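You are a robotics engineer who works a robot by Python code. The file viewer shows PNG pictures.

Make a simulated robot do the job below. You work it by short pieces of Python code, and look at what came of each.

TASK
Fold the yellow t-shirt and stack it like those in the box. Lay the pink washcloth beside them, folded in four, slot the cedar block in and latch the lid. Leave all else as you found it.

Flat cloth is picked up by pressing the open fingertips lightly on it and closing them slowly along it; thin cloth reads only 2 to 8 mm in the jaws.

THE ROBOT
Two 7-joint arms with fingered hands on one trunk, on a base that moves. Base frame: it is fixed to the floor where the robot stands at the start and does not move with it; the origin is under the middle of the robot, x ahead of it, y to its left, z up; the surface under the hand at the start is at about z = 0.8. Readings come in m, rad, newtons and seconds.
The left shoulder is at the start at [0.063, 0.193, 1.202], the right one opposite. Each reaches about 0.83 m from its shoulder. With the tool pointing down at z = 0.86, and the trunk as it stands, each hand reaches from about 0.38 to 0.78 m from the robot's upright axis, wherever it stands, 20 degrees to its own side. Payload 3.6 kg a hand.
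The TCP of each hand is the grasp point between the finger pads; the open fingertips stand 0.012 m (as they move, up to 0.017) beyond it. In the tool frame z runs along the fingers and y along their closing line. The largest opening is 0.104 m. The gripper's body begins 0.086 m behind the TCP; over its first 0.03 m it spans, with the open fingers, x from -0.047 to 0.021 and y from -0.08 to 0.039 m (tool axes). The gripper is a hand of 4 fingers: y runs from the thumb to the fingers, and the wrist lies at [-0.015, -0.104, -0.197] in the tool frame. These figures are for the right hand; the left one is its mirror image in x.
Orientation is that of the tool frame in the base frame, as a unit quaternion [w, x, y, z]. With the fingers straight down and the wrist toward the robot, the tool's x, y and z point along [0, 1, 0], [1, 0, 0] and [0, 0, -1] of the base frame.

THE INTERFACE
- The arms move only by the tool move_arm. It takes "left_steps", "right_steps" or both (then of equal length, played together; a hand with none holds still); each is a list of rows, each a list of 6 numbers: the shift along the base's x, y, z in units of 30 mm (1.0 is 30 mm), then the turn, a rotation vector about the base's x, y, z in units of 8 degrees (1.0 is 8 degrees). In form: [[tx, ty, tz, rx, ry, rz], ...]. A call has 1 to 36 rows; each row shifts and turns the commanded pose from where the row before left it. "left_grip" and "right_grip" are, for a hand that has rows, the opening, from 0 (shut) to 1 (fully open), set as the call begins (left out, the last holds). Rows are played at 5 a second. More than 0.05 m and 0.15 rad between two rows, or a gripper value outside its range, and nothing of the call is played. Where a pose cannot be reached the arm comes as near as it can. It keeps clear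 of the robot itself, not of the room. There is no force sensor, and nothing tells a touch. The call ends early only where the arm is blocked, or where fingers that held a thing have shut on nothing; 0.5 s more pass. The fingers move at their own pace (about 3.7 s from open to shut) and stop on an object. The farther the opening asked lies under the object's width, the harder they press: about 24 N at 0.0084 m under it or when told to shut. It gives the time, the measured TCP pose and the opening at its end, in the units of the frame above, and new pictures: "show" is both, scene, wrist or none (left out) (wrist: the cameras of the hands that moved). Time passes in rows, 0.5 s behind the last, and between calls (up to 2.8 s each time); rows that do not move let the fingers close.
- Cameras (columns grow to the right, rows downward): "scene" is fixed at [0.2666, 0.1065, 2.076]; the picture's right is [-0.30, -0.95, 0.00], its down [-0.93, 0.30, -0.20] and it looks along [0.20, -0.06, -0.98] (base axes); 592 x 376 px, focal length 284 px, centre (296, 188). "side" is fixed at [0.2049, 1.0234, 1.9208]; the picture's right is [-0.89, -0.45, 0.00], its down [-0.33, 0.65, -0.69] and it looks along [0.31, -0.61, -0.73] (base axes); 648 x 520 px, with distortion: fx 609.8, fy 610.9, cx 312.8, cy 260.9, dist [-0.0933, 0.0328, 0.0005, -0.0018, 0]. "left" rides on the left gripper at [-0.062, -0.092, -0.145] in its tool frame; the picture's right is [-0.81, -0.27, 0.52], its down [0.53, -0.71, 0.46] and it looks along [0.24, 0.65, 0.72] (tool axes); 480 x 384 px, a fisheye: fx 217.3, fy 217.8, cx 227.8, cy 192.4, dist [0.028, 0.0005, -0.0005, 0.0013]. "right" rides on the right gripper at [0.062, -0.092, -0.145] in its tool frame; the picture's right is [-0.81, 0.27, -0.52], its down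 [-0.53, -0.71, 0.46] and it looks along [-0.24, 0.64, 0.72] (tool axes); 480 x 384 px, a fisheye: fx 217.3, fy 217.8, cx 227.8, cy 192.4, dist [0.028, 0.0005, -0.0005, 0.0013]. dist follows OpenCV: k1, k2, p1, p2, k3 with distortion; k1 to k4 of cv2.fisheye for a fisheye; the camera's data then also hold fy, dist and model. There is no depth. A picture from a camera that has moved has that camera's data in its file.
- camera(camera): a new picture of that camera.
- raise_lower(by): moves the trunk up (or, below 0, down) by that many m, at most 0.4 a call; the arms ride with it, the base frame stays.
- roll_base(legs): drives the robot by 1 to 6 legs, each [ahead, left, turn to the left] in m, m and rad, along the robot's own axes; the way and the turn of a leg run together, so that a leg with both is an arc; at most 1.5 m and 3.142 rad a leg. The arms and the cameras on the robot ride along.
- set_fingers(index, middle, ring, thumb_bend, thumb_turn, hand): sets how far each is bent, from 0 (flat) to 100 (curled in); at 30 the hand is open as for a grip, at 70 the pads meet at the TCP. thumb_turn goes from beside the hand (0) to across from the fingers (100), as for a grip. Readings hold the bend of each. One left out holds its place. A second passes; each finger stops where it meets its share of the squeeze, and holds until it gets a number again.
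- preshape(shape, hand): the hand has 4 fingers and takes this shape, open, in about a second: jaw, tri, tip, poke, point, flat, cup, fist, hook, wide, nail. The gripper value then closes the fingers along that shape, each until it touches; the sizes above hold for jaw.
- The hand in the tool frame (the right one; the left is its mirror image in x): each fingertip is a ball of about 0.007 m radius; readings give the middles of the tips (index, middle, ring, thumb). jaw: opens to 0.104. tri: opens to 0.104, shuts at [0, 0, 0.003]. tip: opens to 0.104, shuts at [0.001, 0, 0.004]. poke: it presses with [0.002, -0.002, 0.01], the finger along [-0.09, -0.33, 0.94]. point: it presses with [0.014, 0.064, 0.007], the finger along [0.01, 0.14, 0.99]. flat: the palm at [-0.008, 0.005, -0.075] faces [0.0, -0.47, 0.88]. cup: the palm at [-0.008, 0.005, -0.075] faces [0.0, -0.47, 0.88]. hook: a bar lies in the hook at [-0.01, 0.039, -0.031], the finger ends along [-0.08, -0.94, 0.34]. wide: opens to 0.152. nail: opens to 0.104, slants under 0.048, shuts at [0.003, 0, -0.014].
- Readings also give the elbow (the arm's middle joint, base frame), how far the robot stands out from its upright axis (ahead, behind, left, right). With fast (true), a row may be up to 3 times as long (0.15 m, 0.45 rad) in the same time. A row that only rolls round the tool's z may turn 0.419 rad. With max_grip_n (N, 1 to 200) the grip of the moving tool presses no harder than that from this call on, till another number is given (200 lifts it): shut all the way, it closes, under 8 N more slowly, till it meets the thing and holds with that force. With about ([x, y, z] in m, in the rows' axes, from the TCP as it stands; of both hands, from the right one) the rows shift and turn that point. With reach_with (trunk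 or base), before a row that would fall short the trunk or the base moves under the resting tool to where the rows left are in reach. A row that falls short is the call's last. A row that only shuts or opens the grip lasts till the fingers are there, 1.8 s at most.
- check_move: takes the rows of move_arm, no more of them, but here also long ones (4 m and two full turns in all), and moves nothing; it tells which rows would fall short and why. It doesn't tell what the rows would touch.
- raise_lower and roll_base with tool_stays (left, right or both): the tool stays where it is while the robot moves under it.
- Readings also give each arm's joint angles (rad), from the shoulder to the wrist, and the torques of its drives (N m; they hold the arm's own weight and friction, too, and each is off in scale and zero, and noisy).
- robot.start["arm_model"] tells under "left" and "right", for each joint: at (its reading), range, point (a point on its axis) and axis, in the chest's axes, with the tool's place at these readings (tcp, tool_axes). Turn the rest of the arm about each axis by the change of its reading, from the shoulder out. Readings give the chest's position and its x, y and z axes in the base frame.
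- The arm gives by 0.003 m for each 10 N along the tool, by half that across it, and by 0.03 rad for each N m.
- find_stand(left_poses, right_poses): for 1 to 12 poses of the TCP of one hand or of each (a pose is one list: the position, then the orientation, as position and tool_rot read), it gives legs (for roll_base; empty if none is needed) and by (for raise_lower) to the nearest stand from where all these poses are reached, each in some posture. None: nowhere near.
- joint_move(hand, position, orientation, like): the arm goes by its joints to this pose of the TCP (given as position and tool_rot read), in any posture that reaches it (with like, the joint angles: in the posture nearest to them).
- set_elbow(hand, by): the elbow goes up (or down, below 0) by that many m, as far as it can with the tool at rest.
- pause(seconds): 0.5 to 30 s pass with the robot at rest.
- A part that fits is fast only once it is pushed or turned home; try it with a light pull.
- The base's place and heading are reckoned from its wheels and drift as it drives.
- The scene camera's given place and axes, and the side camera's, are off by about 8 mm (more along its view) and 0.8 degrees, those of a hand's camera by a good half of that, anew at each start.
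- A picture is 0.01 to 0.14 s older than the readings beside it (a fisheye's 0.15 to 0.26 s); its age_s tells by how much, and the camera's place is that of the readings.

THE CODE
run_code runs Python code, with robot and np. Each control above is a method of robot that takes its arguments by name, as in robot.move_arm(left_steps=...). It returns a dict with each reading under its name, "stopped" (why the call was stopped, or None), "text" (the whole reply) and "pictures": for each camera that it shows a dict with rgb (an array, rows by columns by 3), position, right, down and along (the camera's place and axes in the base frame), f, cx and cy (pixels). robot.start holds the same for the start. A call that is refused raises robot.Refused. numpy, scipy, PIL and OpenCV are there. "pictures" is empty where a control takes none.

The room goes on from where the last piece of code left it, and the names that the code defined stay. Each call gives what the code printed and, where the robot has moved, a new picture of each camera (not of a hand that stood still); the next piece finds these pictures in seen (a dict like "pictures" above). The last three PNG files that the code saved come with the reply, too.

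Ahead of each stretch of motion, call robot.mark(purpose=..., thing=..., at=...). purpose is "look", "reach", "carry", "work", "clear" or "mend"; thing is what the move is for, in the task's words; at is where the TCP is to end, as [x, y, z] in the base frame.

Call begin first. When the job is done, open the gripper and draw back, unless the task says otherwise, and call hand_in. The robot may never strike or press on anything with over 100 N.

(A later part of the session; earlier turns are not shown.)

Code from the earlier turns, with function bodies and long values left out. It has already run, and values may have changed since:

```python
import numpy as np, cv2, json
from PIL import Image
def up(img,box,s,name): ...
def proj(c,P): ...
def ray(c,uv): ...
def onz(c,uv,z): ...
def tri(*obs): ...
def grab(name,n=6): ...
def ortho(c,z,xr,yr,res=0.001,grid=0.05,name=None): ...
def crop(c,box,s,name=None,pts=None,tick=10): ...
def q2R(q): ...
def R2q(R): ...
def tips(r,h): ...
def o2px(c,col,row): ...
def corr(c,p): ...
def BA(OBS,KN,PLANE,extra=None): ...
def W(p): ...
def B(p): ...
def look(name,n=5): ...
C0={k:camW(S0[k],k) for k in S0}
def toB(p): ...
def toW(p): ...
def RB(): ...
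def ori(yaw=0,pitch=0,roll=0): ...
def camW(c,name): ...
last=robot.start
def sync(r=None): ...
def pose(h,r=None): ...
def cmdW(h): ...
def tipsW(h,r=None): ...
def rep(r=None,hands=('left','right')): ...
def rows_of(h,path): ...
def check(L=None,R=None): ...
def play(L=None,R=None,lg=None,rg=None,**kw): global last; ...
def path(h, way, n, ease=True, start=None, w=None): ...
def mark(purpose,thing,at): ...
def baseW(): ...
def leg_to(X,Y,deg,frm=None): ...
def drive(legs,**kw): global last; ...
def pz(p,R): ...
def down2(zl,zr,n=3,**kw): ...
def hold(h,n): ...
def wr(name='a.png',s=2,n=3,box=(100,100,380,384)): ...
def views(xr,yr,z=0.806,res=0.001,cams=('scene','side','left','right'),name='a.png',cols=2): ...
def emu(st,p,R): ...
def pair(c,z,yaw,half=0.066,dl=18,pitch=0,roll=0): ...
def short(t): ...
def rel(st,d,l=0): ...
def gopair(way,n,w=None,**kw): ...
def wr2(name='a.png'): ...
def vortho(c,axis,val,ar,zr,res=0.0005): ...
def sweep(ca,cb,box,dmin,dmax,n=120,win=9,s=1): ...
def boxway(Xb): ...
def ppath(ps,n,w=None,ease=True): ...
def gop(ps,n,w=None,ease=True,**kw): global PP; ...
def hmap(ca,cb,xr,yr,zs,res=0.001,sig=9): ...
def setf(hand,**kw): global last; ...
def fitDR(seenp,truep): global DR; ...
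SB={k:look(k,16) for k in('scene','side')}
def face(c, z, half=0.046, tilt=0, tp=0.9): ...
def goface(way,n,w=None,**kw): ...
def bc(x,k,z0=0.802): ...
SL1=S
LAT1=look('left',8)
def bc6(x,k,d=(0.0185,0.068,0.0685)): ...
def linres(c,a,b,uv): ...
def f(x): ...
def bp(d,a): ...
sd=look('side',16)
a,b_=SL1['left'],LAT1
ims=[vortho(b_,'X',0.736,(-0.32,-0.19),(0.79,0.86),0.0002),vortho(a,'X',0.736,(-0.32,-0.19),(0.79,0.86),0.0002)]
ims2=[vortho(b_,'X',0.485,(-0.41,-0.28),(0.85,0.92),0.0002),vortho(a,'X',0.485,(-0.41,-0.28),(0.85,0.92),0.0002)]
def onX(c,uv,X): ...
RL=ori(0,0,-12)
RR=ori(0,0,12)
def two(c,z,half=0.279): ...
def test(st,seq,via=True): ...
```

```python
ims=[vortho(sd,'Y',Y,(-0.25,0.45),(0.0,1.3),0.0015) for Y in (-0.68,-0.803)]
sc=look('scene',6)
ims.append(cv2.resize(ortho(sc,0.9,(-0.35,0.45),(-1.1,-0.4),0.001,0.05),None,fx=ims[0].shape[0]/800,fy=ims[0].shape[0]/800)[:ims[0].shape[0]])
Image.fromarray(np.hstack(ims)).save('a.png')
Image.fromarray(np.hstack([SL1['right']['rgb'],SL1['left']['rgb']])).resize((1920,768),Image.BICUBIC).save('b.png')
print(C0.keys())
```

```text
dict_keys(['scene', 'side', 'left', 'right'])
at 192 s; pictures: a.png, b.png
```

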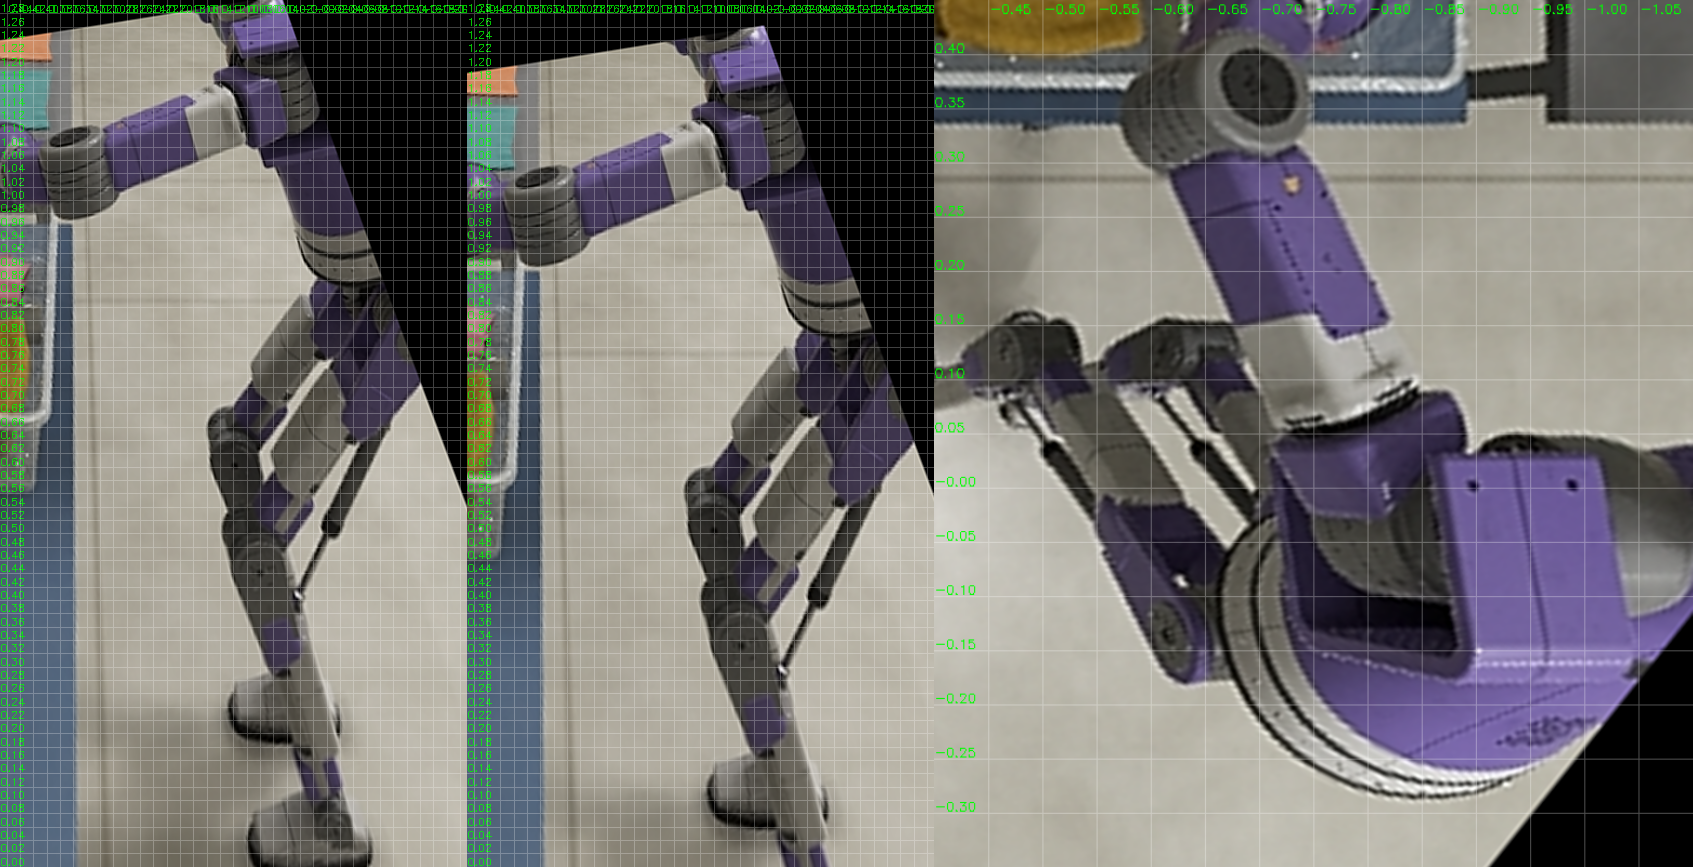

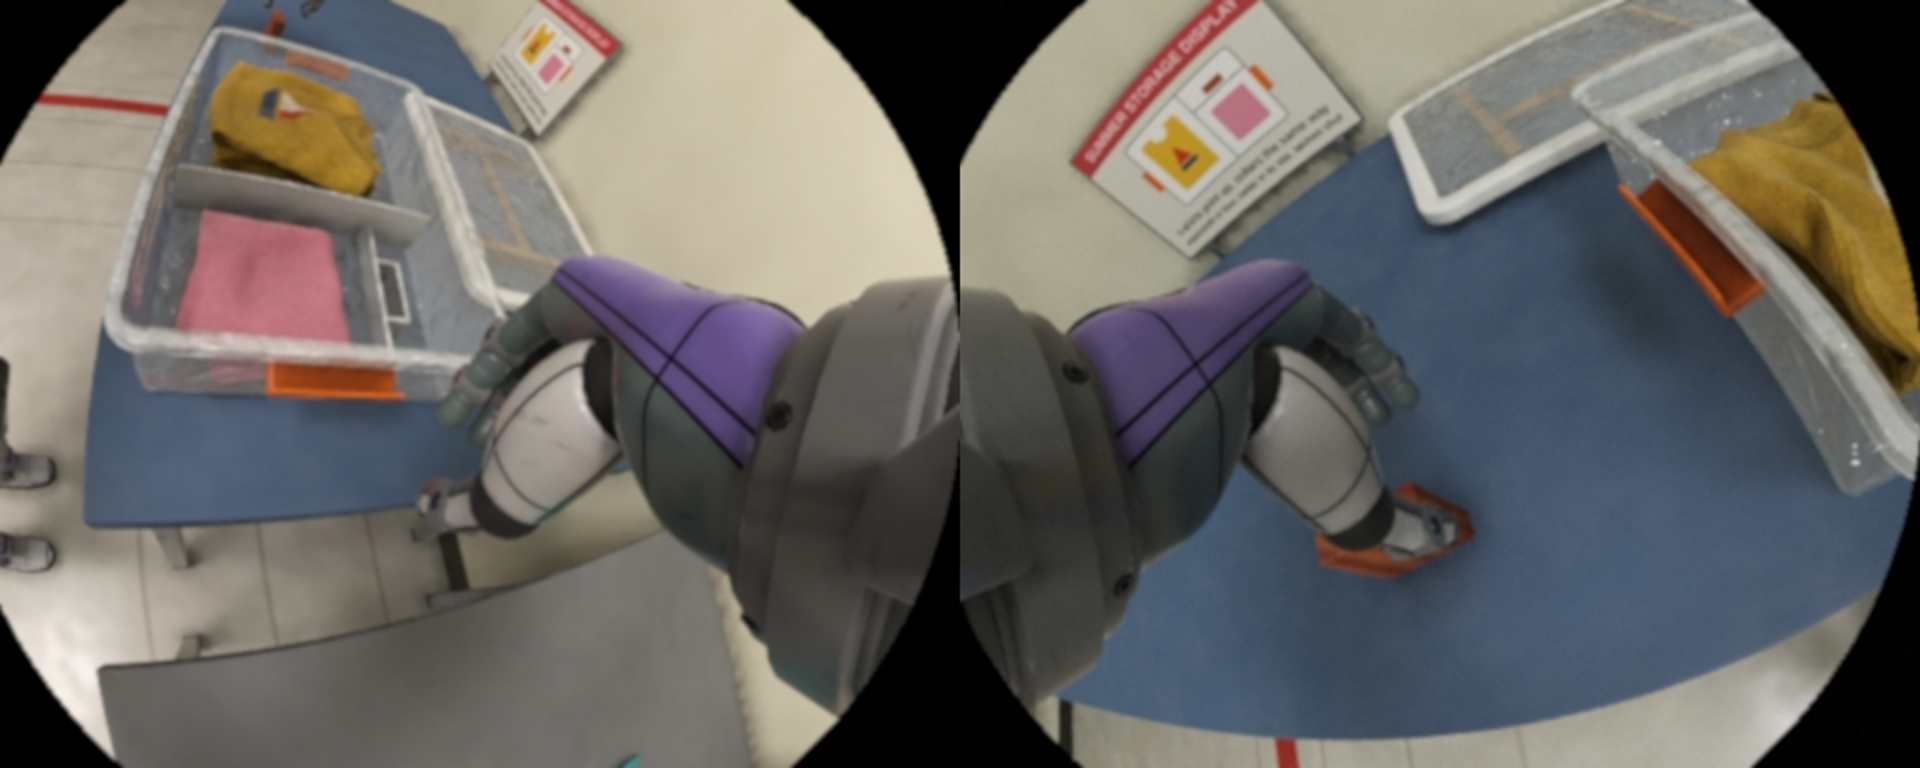

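```python
print(onz(sc,(408,175),0.0),onz(sc,(215,275),0.0))
ims=[ortho(SL1['right'],0.0,(-0.1,1.1),(-1.3,-0.3),0.002,0.1),ortho(sc,0.0,(-0.1,1.1),(-1.3,-0.3),0.002,0.1),ortho(SB['scene'],0.0,(-0.1,1.1),(-1.3,-0.3),0.002,0.1)]
Image.fromarray(np.hstack(ims)).save('a.png')
for st in ((0.24,-0.50,0),(0.25,-0.52,0),(0.26,-0.54,0)):
    print(st,test(st,[((0.905,-0.483),0.86),((0.905,-0.483),0.808),((0.905,-0.483),0.92)]))
for st in ((0.0,-0.63,0),(0.05,-0.63,0),(0.08,-0.63,0)):
    print(st,'place',test(st,[((0.6,-0.6),0.94),((0.531,-0.629),0.92),((0.531,-0.629),0.883)]))
```

```text
[ 0.3766 -0.918   0.    ] [0.365  0.6589 0.    ]
(0.24, -0.5, 0) ['every row is in reach', 'every row is in reach']
(0.25, -0.52, 0) ['every row is in reach', 'every row is in reach']
(0.26, -0.54, 0) ['every row is in reach', 'every row is in reach']
(0.0, -0.63, 0) place ['every row is in reach', 'every row is in reach']
(0.05, -0.63, 0) place ['every row is in reach', 'every row is in reach']
(0.08, -0.63, 0) place ['every row is in reach', 'every row is in reach']
at 192 s; pictures: scene, side, a.png
```

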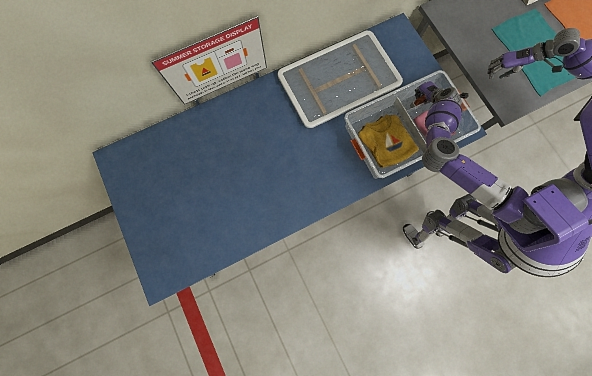

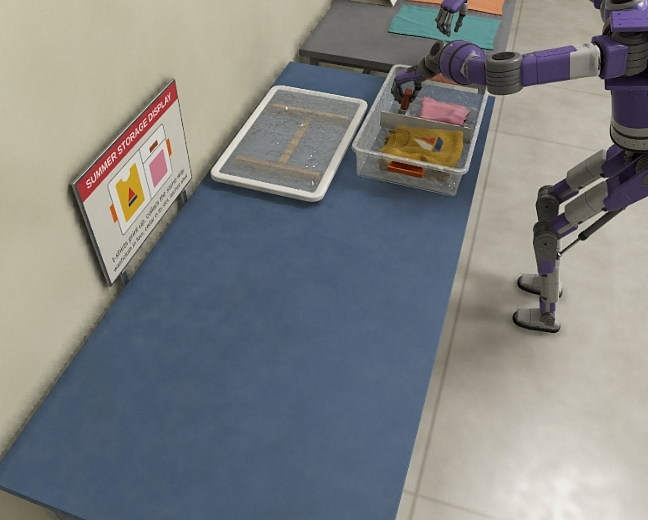

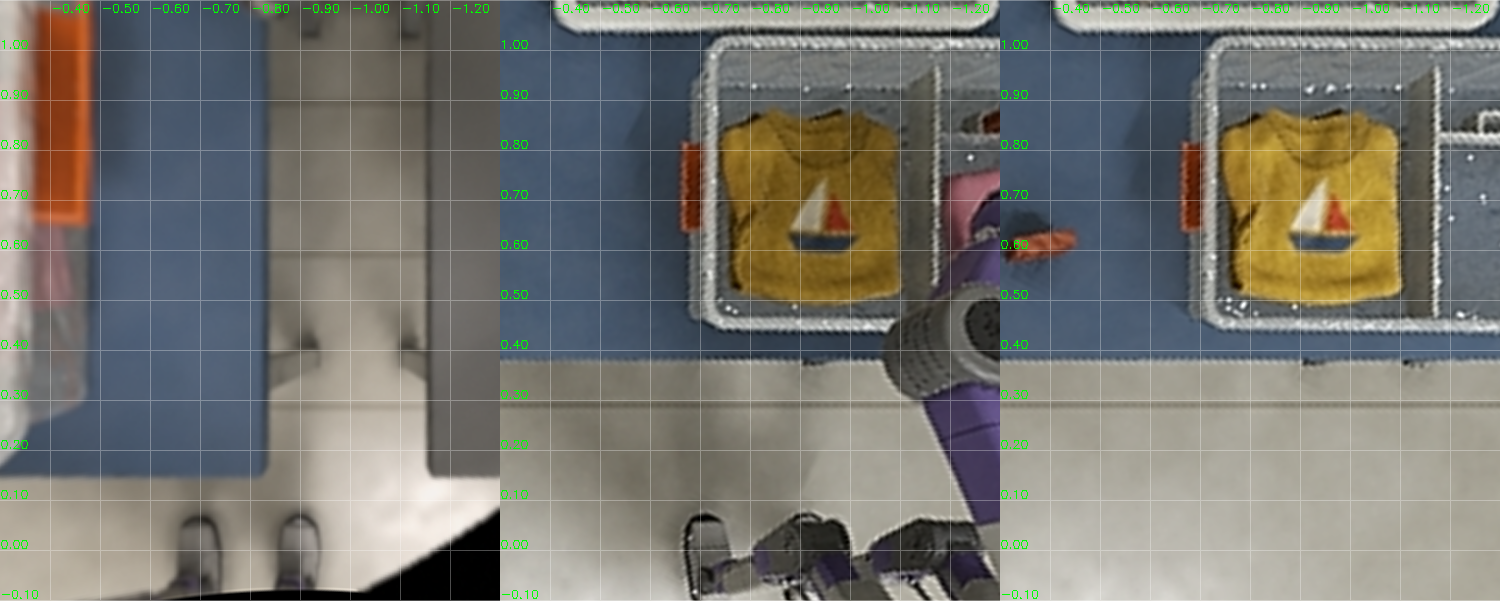

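```python
p,Rn=cmdW('left')
pl=np.array([0.62,-0.803+0.017+0.295,0.985]);pr=np.array([0.62,-0.803+0.017-0.295,0.985])
L=[(p,Rn)]*3+path('left',[(p+[0,0.001,0.055],Rn),((0.618,-0.70,0.975),ori(-4,0,-8)),(pl,RL)],14)
R=[cmdW('right')]*3+path('right',[(pr,RR)],14)
t=check(L,R);print(short(t));assert 'every row' in t
mark('clear','cedar block',pl)
play(L,R,lg=0.33,rg=0.6,max_grip_n=200);rep()
S={k:look(k,6) for k in ('scene','side','left','right')}
Image.fromarray(np.hstack([crop(S['scene'],(335,60,495,190),6),crop(S['side'],(345,55,505,185),6)])).save('a.png')
```

```text
every row is in reach
t 197.4 stopped: None base [0.0921, -0.8059, 0.162] chest [0.1367, -0.7979, 1.2066]
left [ 0.6199 -0.4901  0.9854] ypr [ -0.2   0.  -12. ] err mm [-0.1  0.9  0.4] w 0.0316 elbow [ 0.236 -0.359  1.191]
    tipz [0.9829 0.9794 0.9798 0.9821] bend [56.0, 57.0, 58.0, 58.0, 100.0] tq [13.89, 0.09, 7.22, -0.69, -0.25, 0.72, 0.0]
right [ 0.62   -1.0811  0.9852] ypr [-0.1  0.  12.2] err mm [-0.  -0.1  0.2] w 0.0597 elbow [ 0.246 -1.228  1.125]
    tipz [0.9826 0.979  0.9788 0.9815] bend [46.0, 46.0, 46.0, 49.0, 100.0] tq [14.44, 3.21, 7.26, 1.77, -0.06, 0.8, -0.09]
at 197 s; pictures: scene, right, left, side, a.png
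```

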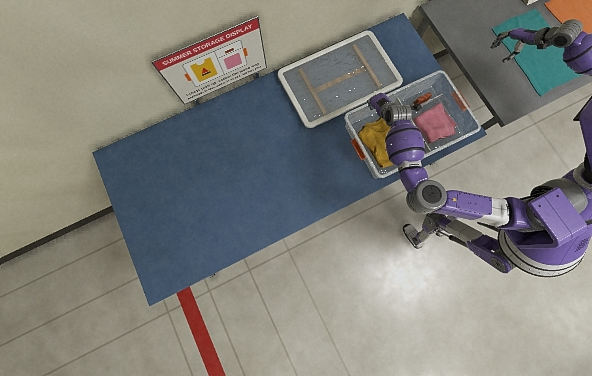

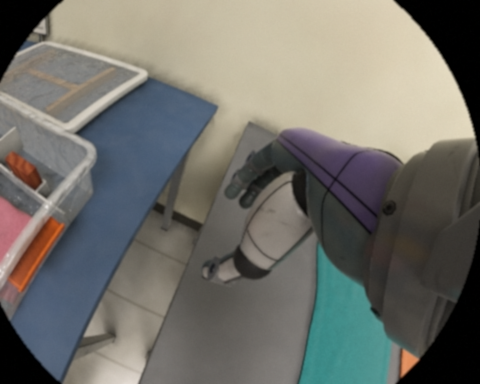

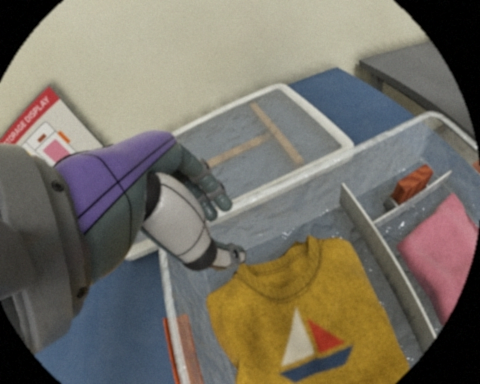

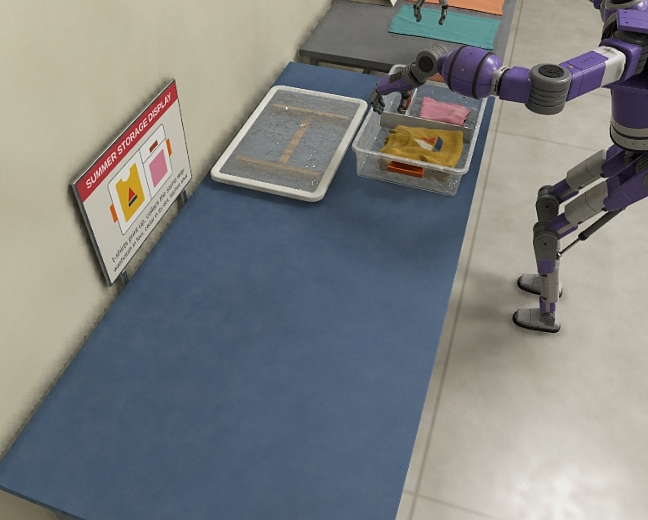

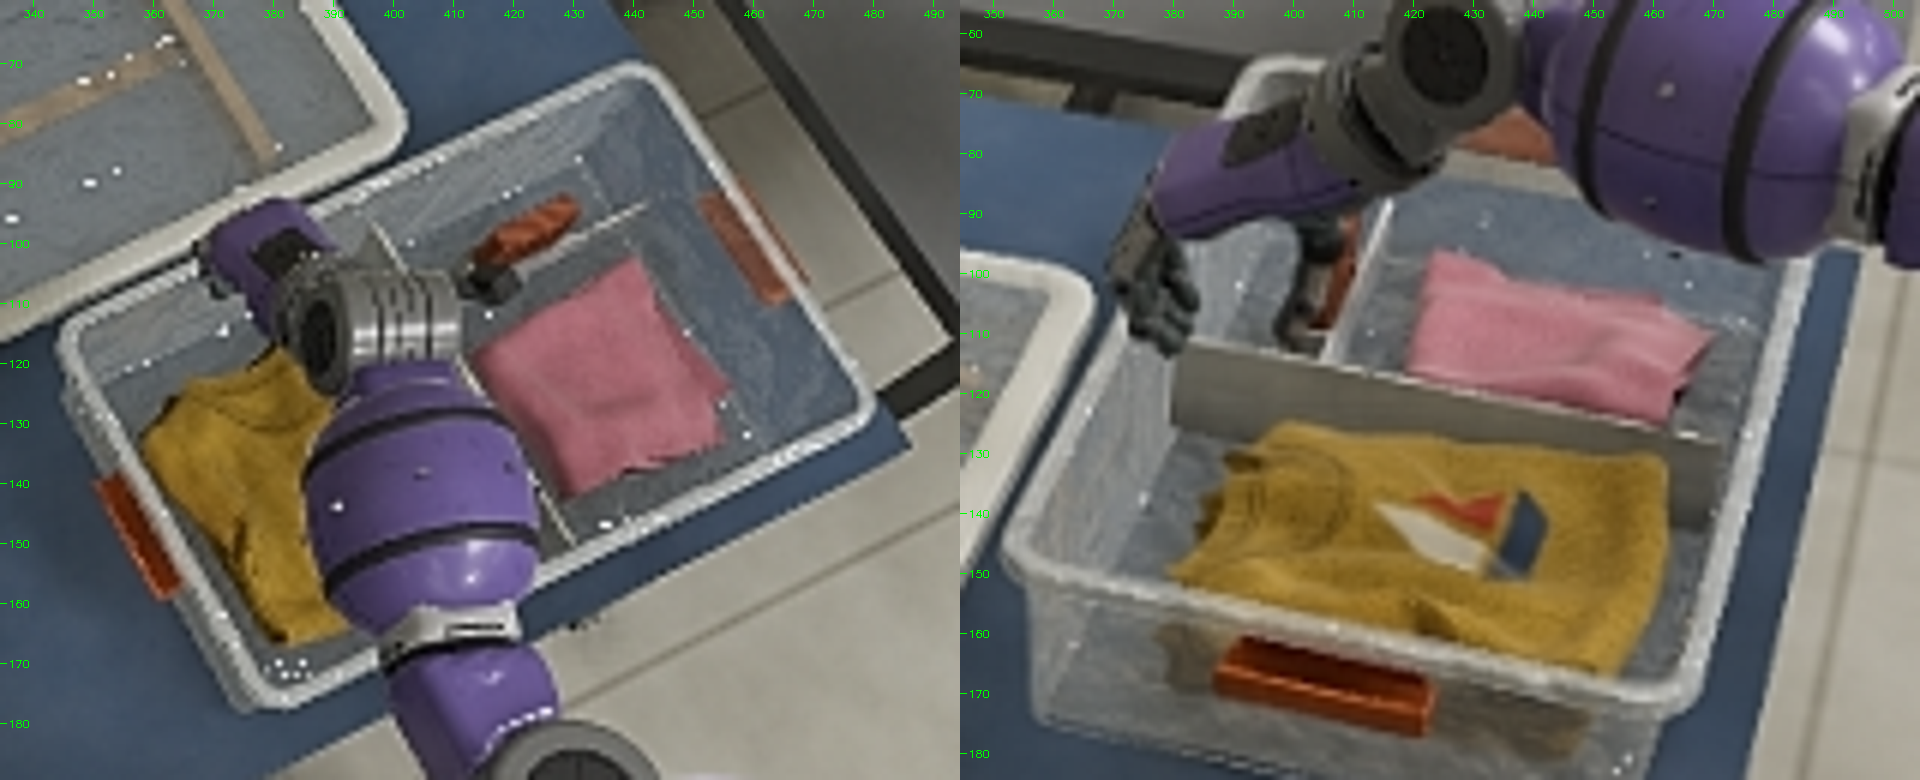

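```python
S2=S
mark('reach','lid',(0.875,-0.19,0.985))
drive([leg_to(0.24,-0.50,0)])
for h in('left','right'):
    last=robot.preshape(shape='wide',hand=h)
rep()
print(last['left_fingertips'],last['right_fingertips'])
S={k:look(k,6) for k in ('scene','side','left','right')}
wr2('a.png')
ims=[ortho(S[k],0.833,(0.68,1.12),(-0.82,-0.14),0.001,0.02) for k in ('scene','side','left','right')]
Image.fromarray(np.vstack([np.hstack(ims[:2]),np.hstack(ims[2:])])).save('b.png')
```

```text
stopped None baseW [ 0.2407 -0.4912  0.0089]
t 202.7 stopped: None base [0.2953, -0.4577, 0.167] chest [0.3409, -0.4534, 1.2066]
left [ 0.8743 -0.1789  0.9852] ypr [  0.2  -0.  -11.9] err mm [-0.  -0.1  0.3] w 0.1521 elbow [ 0.49  -0.05   1.191]
    tipz [0.9997 0.9955 0.9951 0.9995] bend [14.0, 16.0, 12.0, 0.0, 100.0] tq [14.23, 0.1, 7.06, -0.63, -0.28, 0.8, -0.02]
right [ 0.8776 -0.7692  0.9851] ypr [ 0.3 -0.  12.1] err mm [ 0.1 -0.1  0. ] w 0.149 elbow [ 0.504 -0.918  1.125]
    tipz [1.0001 0.9923 0.9934 0.9974] bend [16.0, 19.0, 15.0, 0.0, 100.0] tq [14.59, 4.29, 7.33, 1.86, -0.11, 0.81, -0.01]
[[-0.0058, 0.0824, -0.0136], [0.0105, 0.0825, -0.0127], [0.0267, 0.0849, -0.0157], [0.0003, -0.0837, -0.0147]] [[0.0061, 0.0807, -0.014], [-0.0115, 0.0792, -0.0098], [-0.0273, 0.0811, -0.0143], [-0.0011, -0.0812, -0.0128]]
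at 203 s; pictures: scene, right, left, side, a.png, b.png
```

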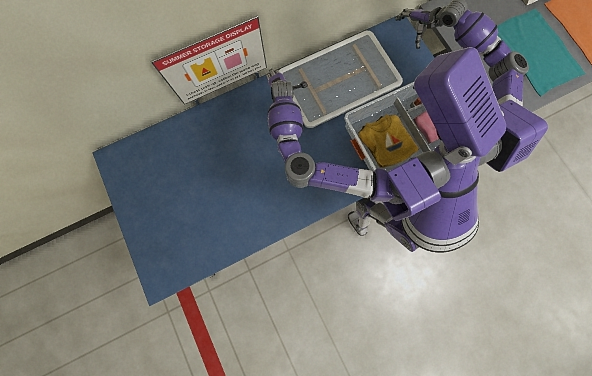

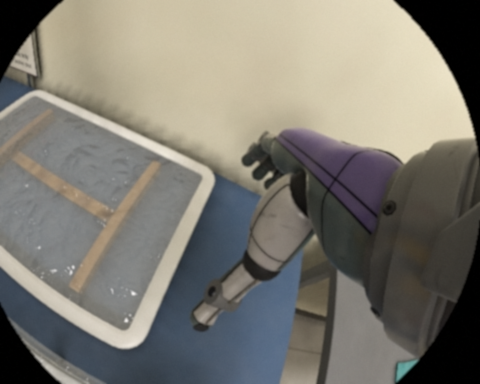

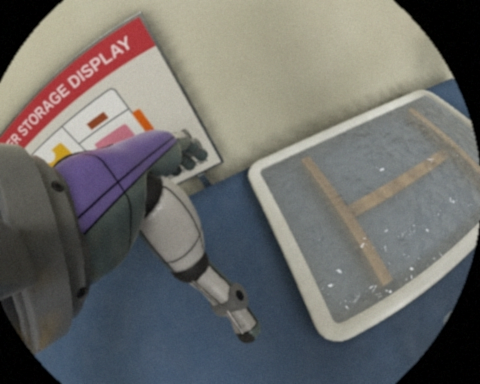

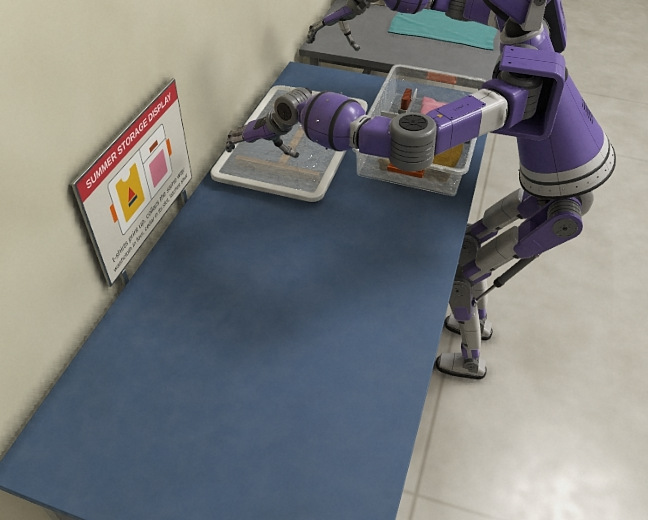

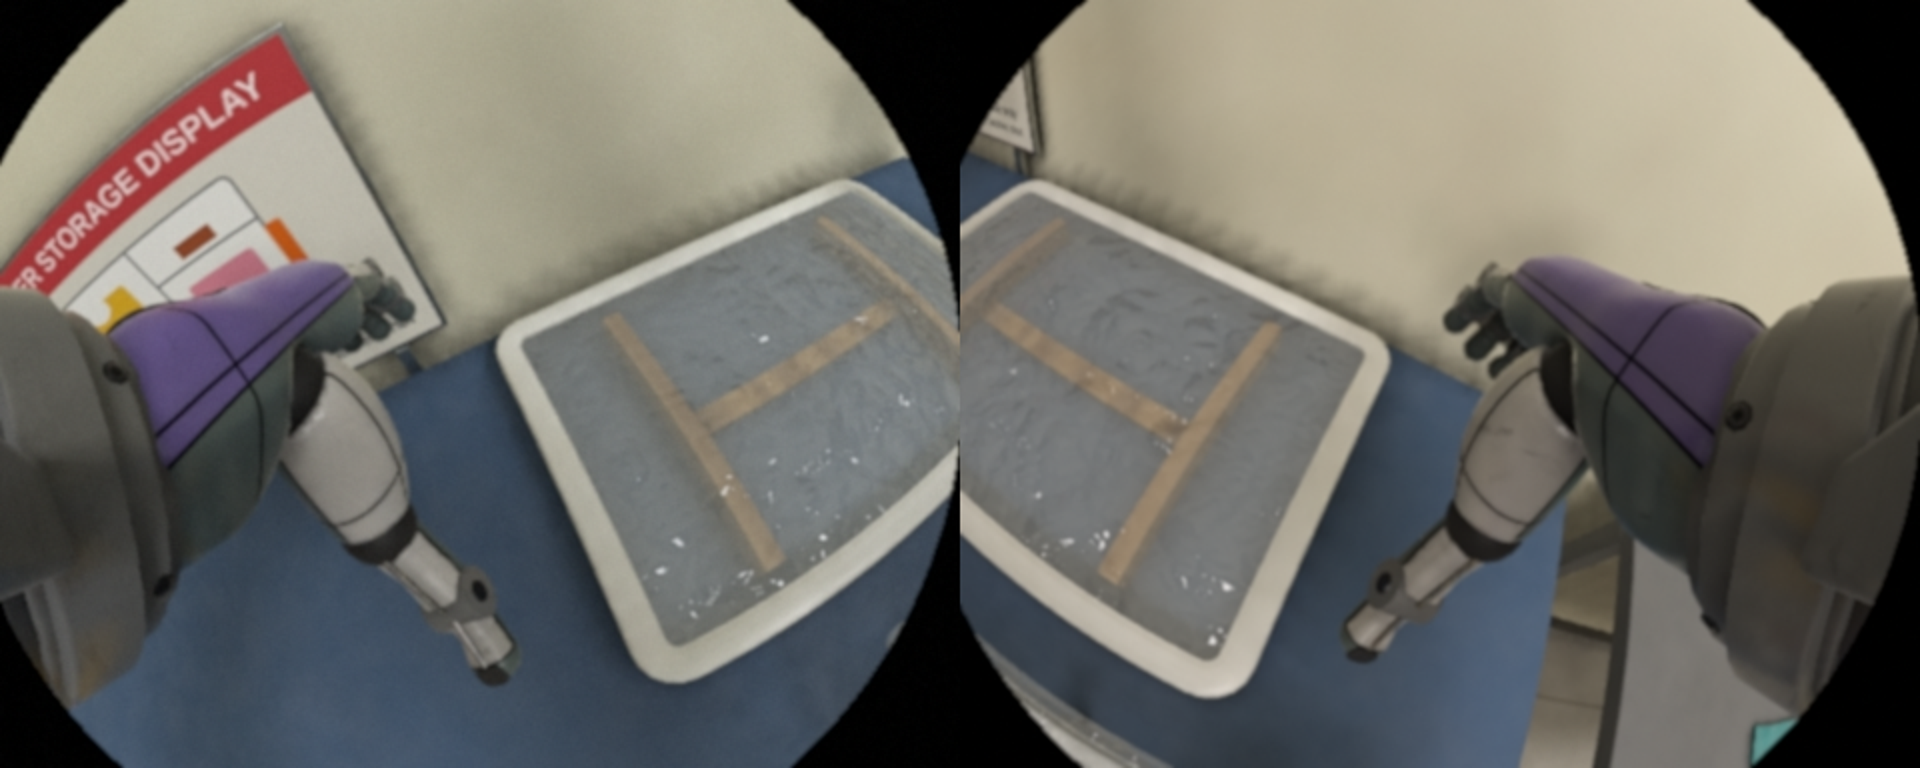

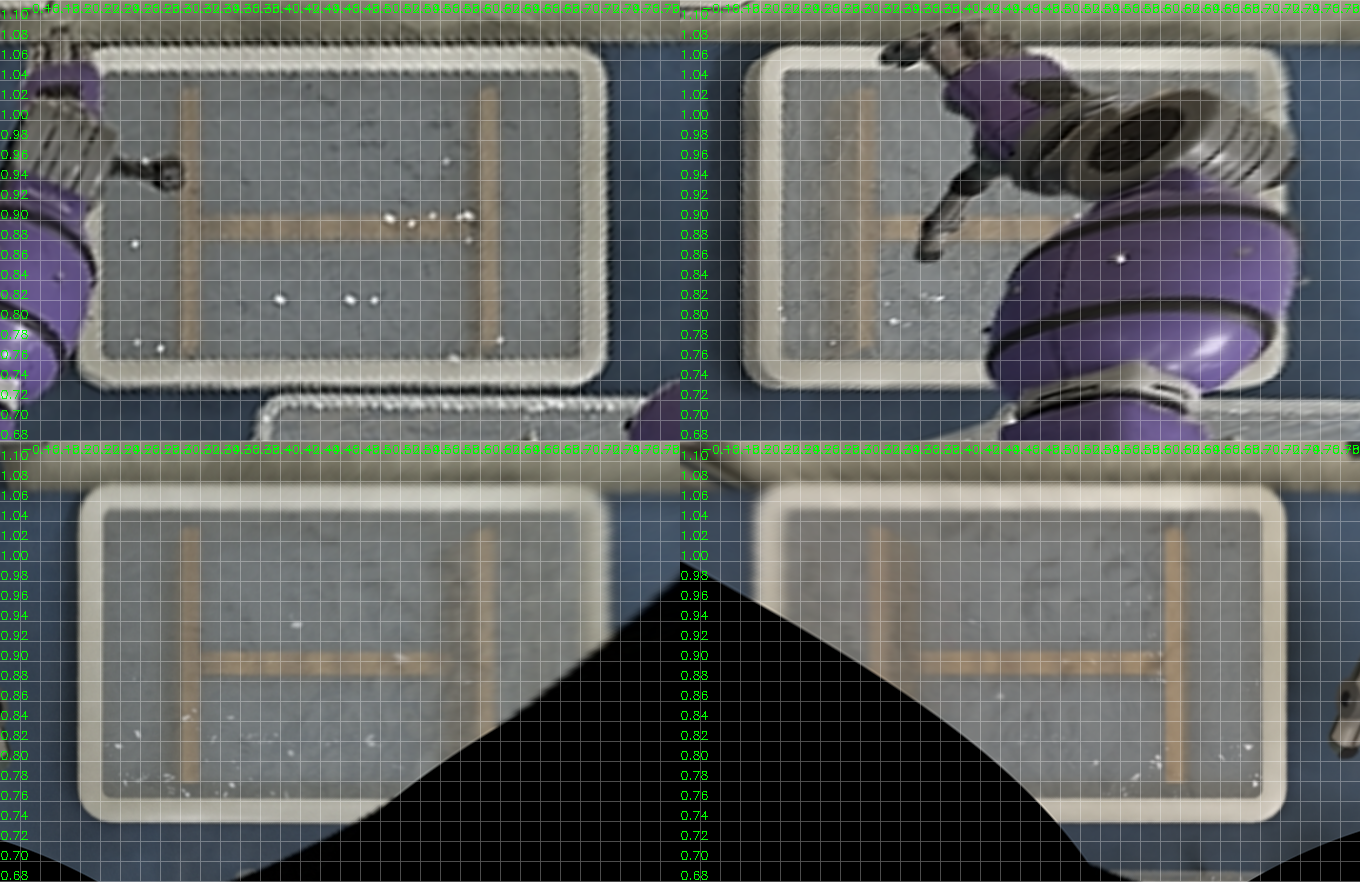

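```python
S3=S
RL=ori(3,0,-10);RR=ori(-3,0,10)
TM={h:(np.array(last[h+'_fingertips'][0])+np.array(last[h+'_fingertips'][3]))/2 for h in('left','right')}
def tp(h,m,R): return (np.array(m,float)-R.apply(TM[h]),R)
gl=tp('left',(0.908,-0.211+0.011,0.8215),RL);gr=tp('right',(0.908,-0.753-0.011,0.8215),RR)
for h,g in(('left',gl),('right',gr)): print(h,g[0],(g[0]+g[1].apply(np.array(last[h+'_fingertips']))).round(4))
L=path('left',[(gl[0]+[-0.005,0.004,0.06],RL),gl],11);R=path('right',[(gr[0]+[-0.005,-0.004,0.06],RR),gr],11)
t=check(L,R);print(short(t));assert 'every row' in t
mark('reach','lid',gl[0])
play(L,R);rep()
S={k:look(k,6) for k in ('left','right')}
wr2('a.png')
ims=[ortho(S[k],0.833,(0.70,1.10),yr,0.0004,0.01) for k,yr in (('left',(-0.30,-0.14)),('right',(-0.82,-0.66)))]
Image.fromarray(np.hstack(ims)).save('b.png')
```

```text
left [ 0.9086 -0.1997  0.8071] [[ 0.9911 -0.1987  0.8215]
 [ 0.9904 -0.1829  0.8178]
 [ 0.9919 -0.1663  0.8179]
 [ 0.8249 -0.2013  0.8215]]
right [ 0.9082 -0.7641  0.8079] [[ 0.989  -0.7648  0.8227]
 [ 0.9867 -0.7813  0.8155]
 [ 0.9877 -0.7977  0.8172]
 [ 0.827  -0.7632  0.8203]]
every row is in reach
t 205.4 stopped: None base [0.2953, -0.4577, 0.167] chest [0.3407, -0.4534, 1.2071]
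left [ 0.9087 -0.1995  0.808 ] ypr [ 3.1 -0.  -9.9] err mm [0.  0.2 0.9] w 0.1521 elbow [ 0.538 -0.113  1.111]
    tipz [0.8238 0.8187 0.8189 0.8224] bend [14.0, 16.0, 12.0, 0.0, 100.0] tq [15.87, 2.87, 5.06, -0.22, -0.36, 0.84, 0.03]
right [ 0.9083 -0.7641  0.8083] ypr [-2.9 -0.2 10.2] err mm [0.  0.1 0.4] w 0.1517 elbow [ 0.523 -0.865  1.058]
    tipz [0.8236 0.819  0.8204 0.8234] bend [14.0, 16.0, 13.0, 0.0, 100.0] tq [15.38, 4.6, 6.07, 2.57, -0.16, 0.7, 0.0]
at 205 s; pictures: scene, right, left, side, a.png, b.png
```

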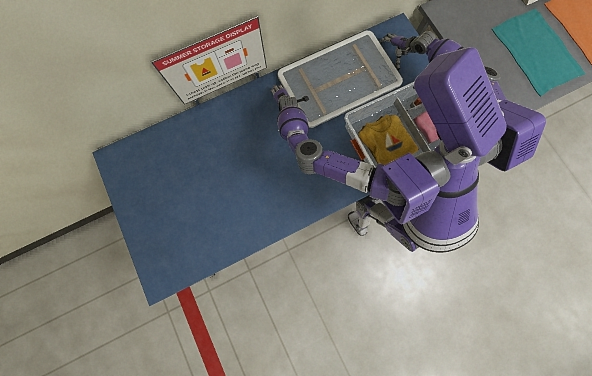

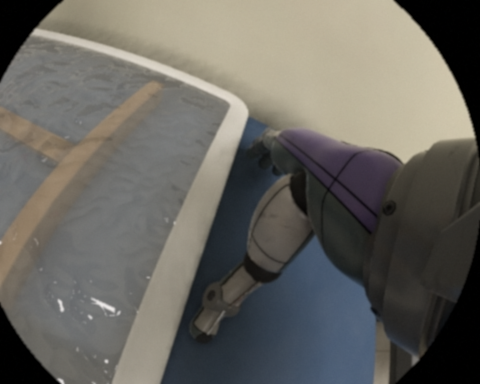

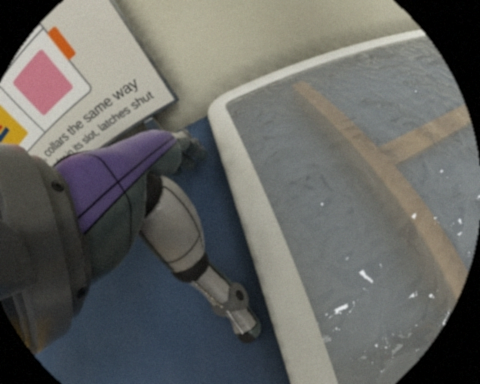

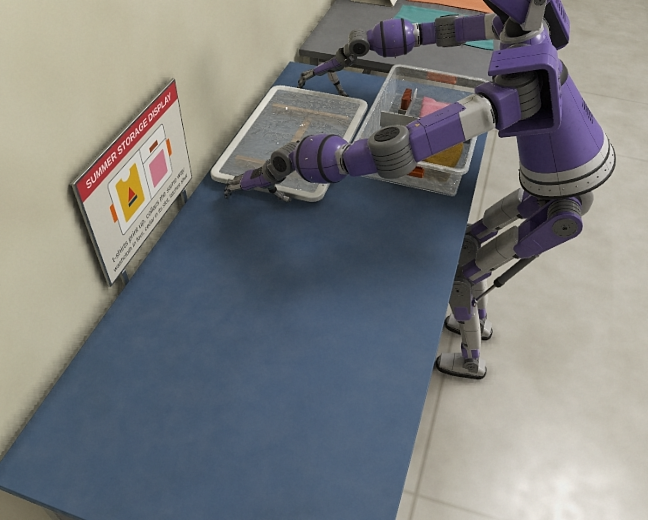

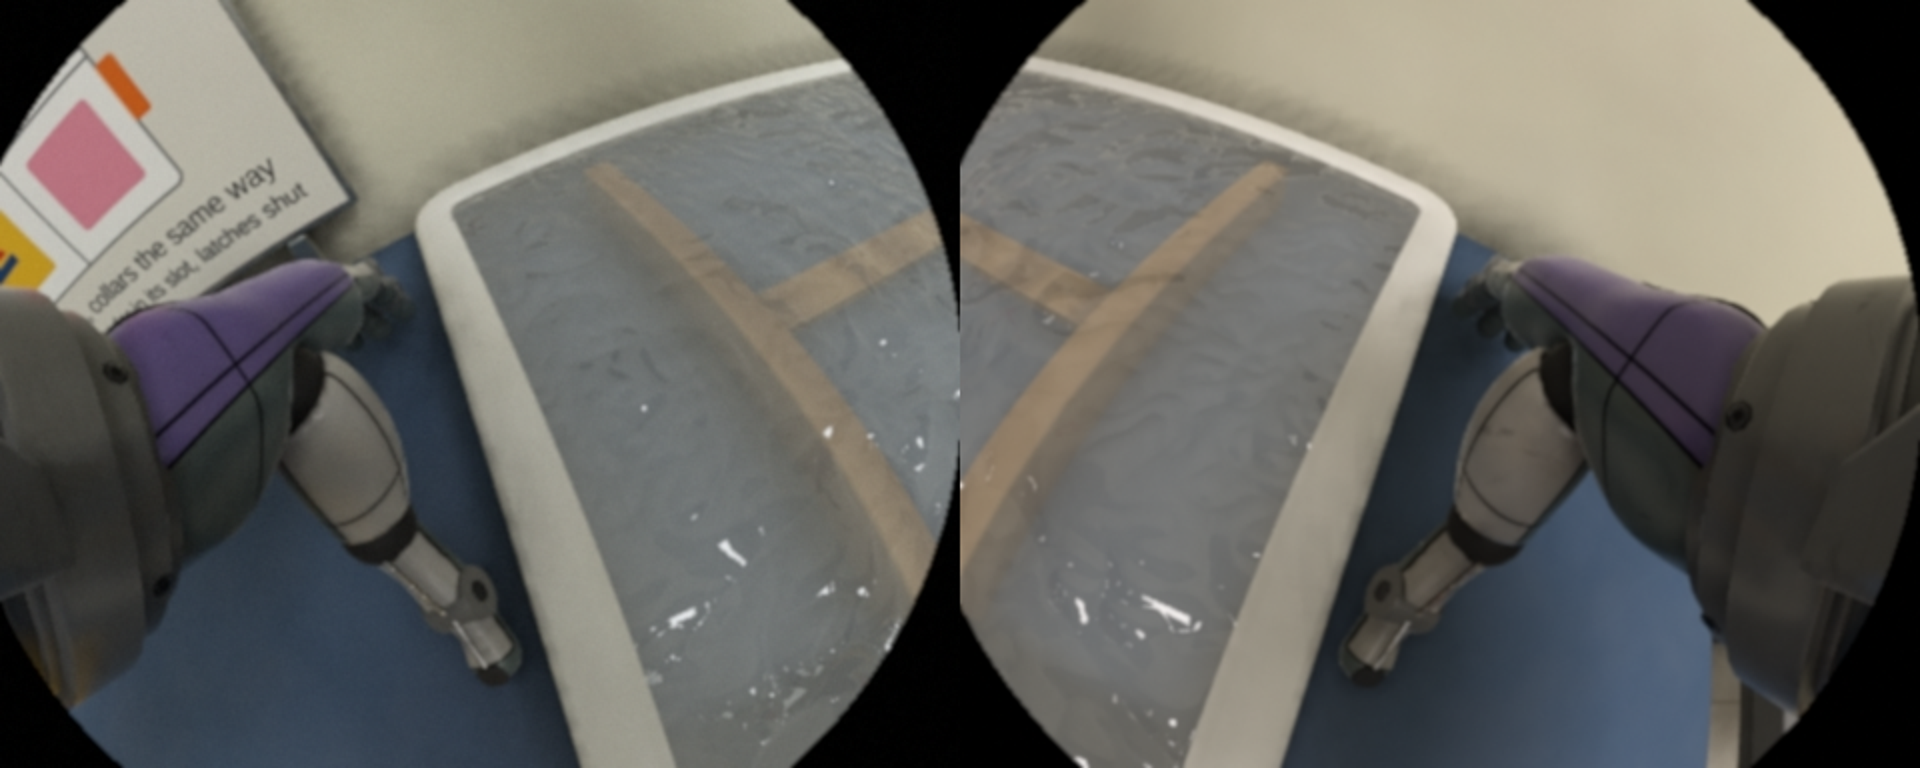

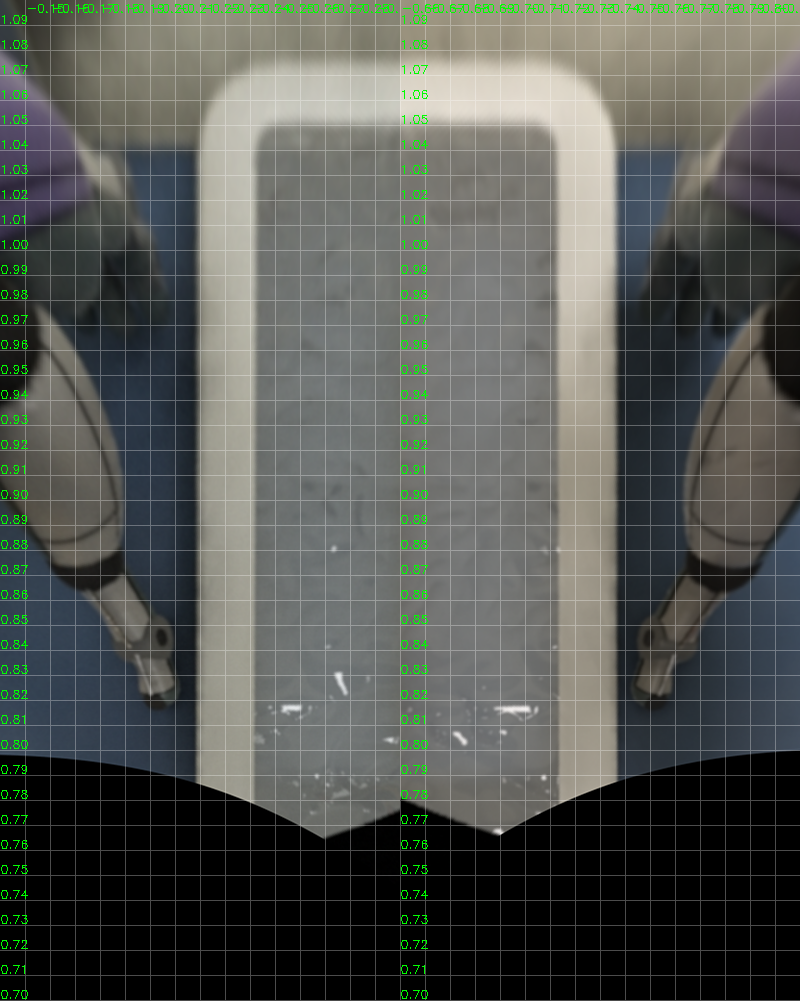

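```python
ql=(gl[0]+[0,-0.0155,-0.002],RL);qr=(gr[0]+[0,0.0145,-0.002],RR)
mark('reach','lid',ql[0])
play(path('left',[ql],5),path('right',[qr],5));rep()
for h in('left','right'): print(h,last[h+'_fingertips'],tipsW(h).round(4)[[0,3]])
S={k:look(k,4) for k in ('left','right')}
wr2('a.png')
```

```text
t 206.9 stopped: None base [0.2953, -0.4577, 0.167] chest [0.3407, -0.4534, 1.2071]
left [ 0.9077 -0.2134  0.8058] ypr [ 2.9  0.2 -9.9] err mm [-1.   1.8  0.7] w 0.1521 elbow [ 0.54  -0.117  1.11 ]
    tipz [0.8212 0.8162 0.8163 0.8206] bend [14.0, 16.0, 12.0, 0.0, 100.0] tq [15.49, 0.0, 6.03, 0.96, 0.34, 1.12, 0.21]
right [ 0.9085 -0.7516  0.8061] ypr [-2.6 -0.1 10.2] err mm [ 0.3 -1.9  0.2] w 0.1521 elbow [ 0.525 -0.86   1.056]
    tipz [0.822  0.8166 0.818  0.8202] bend [14.0, 16.0, 13.0, 0.0, 100.0] tq [15.01, 1.05, 5.45, 3.57, 0.68, 0.85, 0.12]
left [[-0.0057, 0.0821, -0.015], [0.0105, 0.0825, -0.0127], [0.0267, 0.0849, -0.0157], [0.0027, -0.0839, -0.0152]] [[ 0.9899 -0.2123  0.8212]
 [ 0.8237 -0.2124  0.8206]]
right [[0.0053, 0.0826, -0.0151], [-0.0114, 0.0832, -0.0126], [-0.0279, 0.0831, -0.017], [-0.0028, -0.0835, -0.015]] [[ 0.9912 -0.7528  0.822 ]
 [ 0.8249 -0.7531  0.8202]]
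at 207 s; pictures: scene, right, left, side, a.png
```

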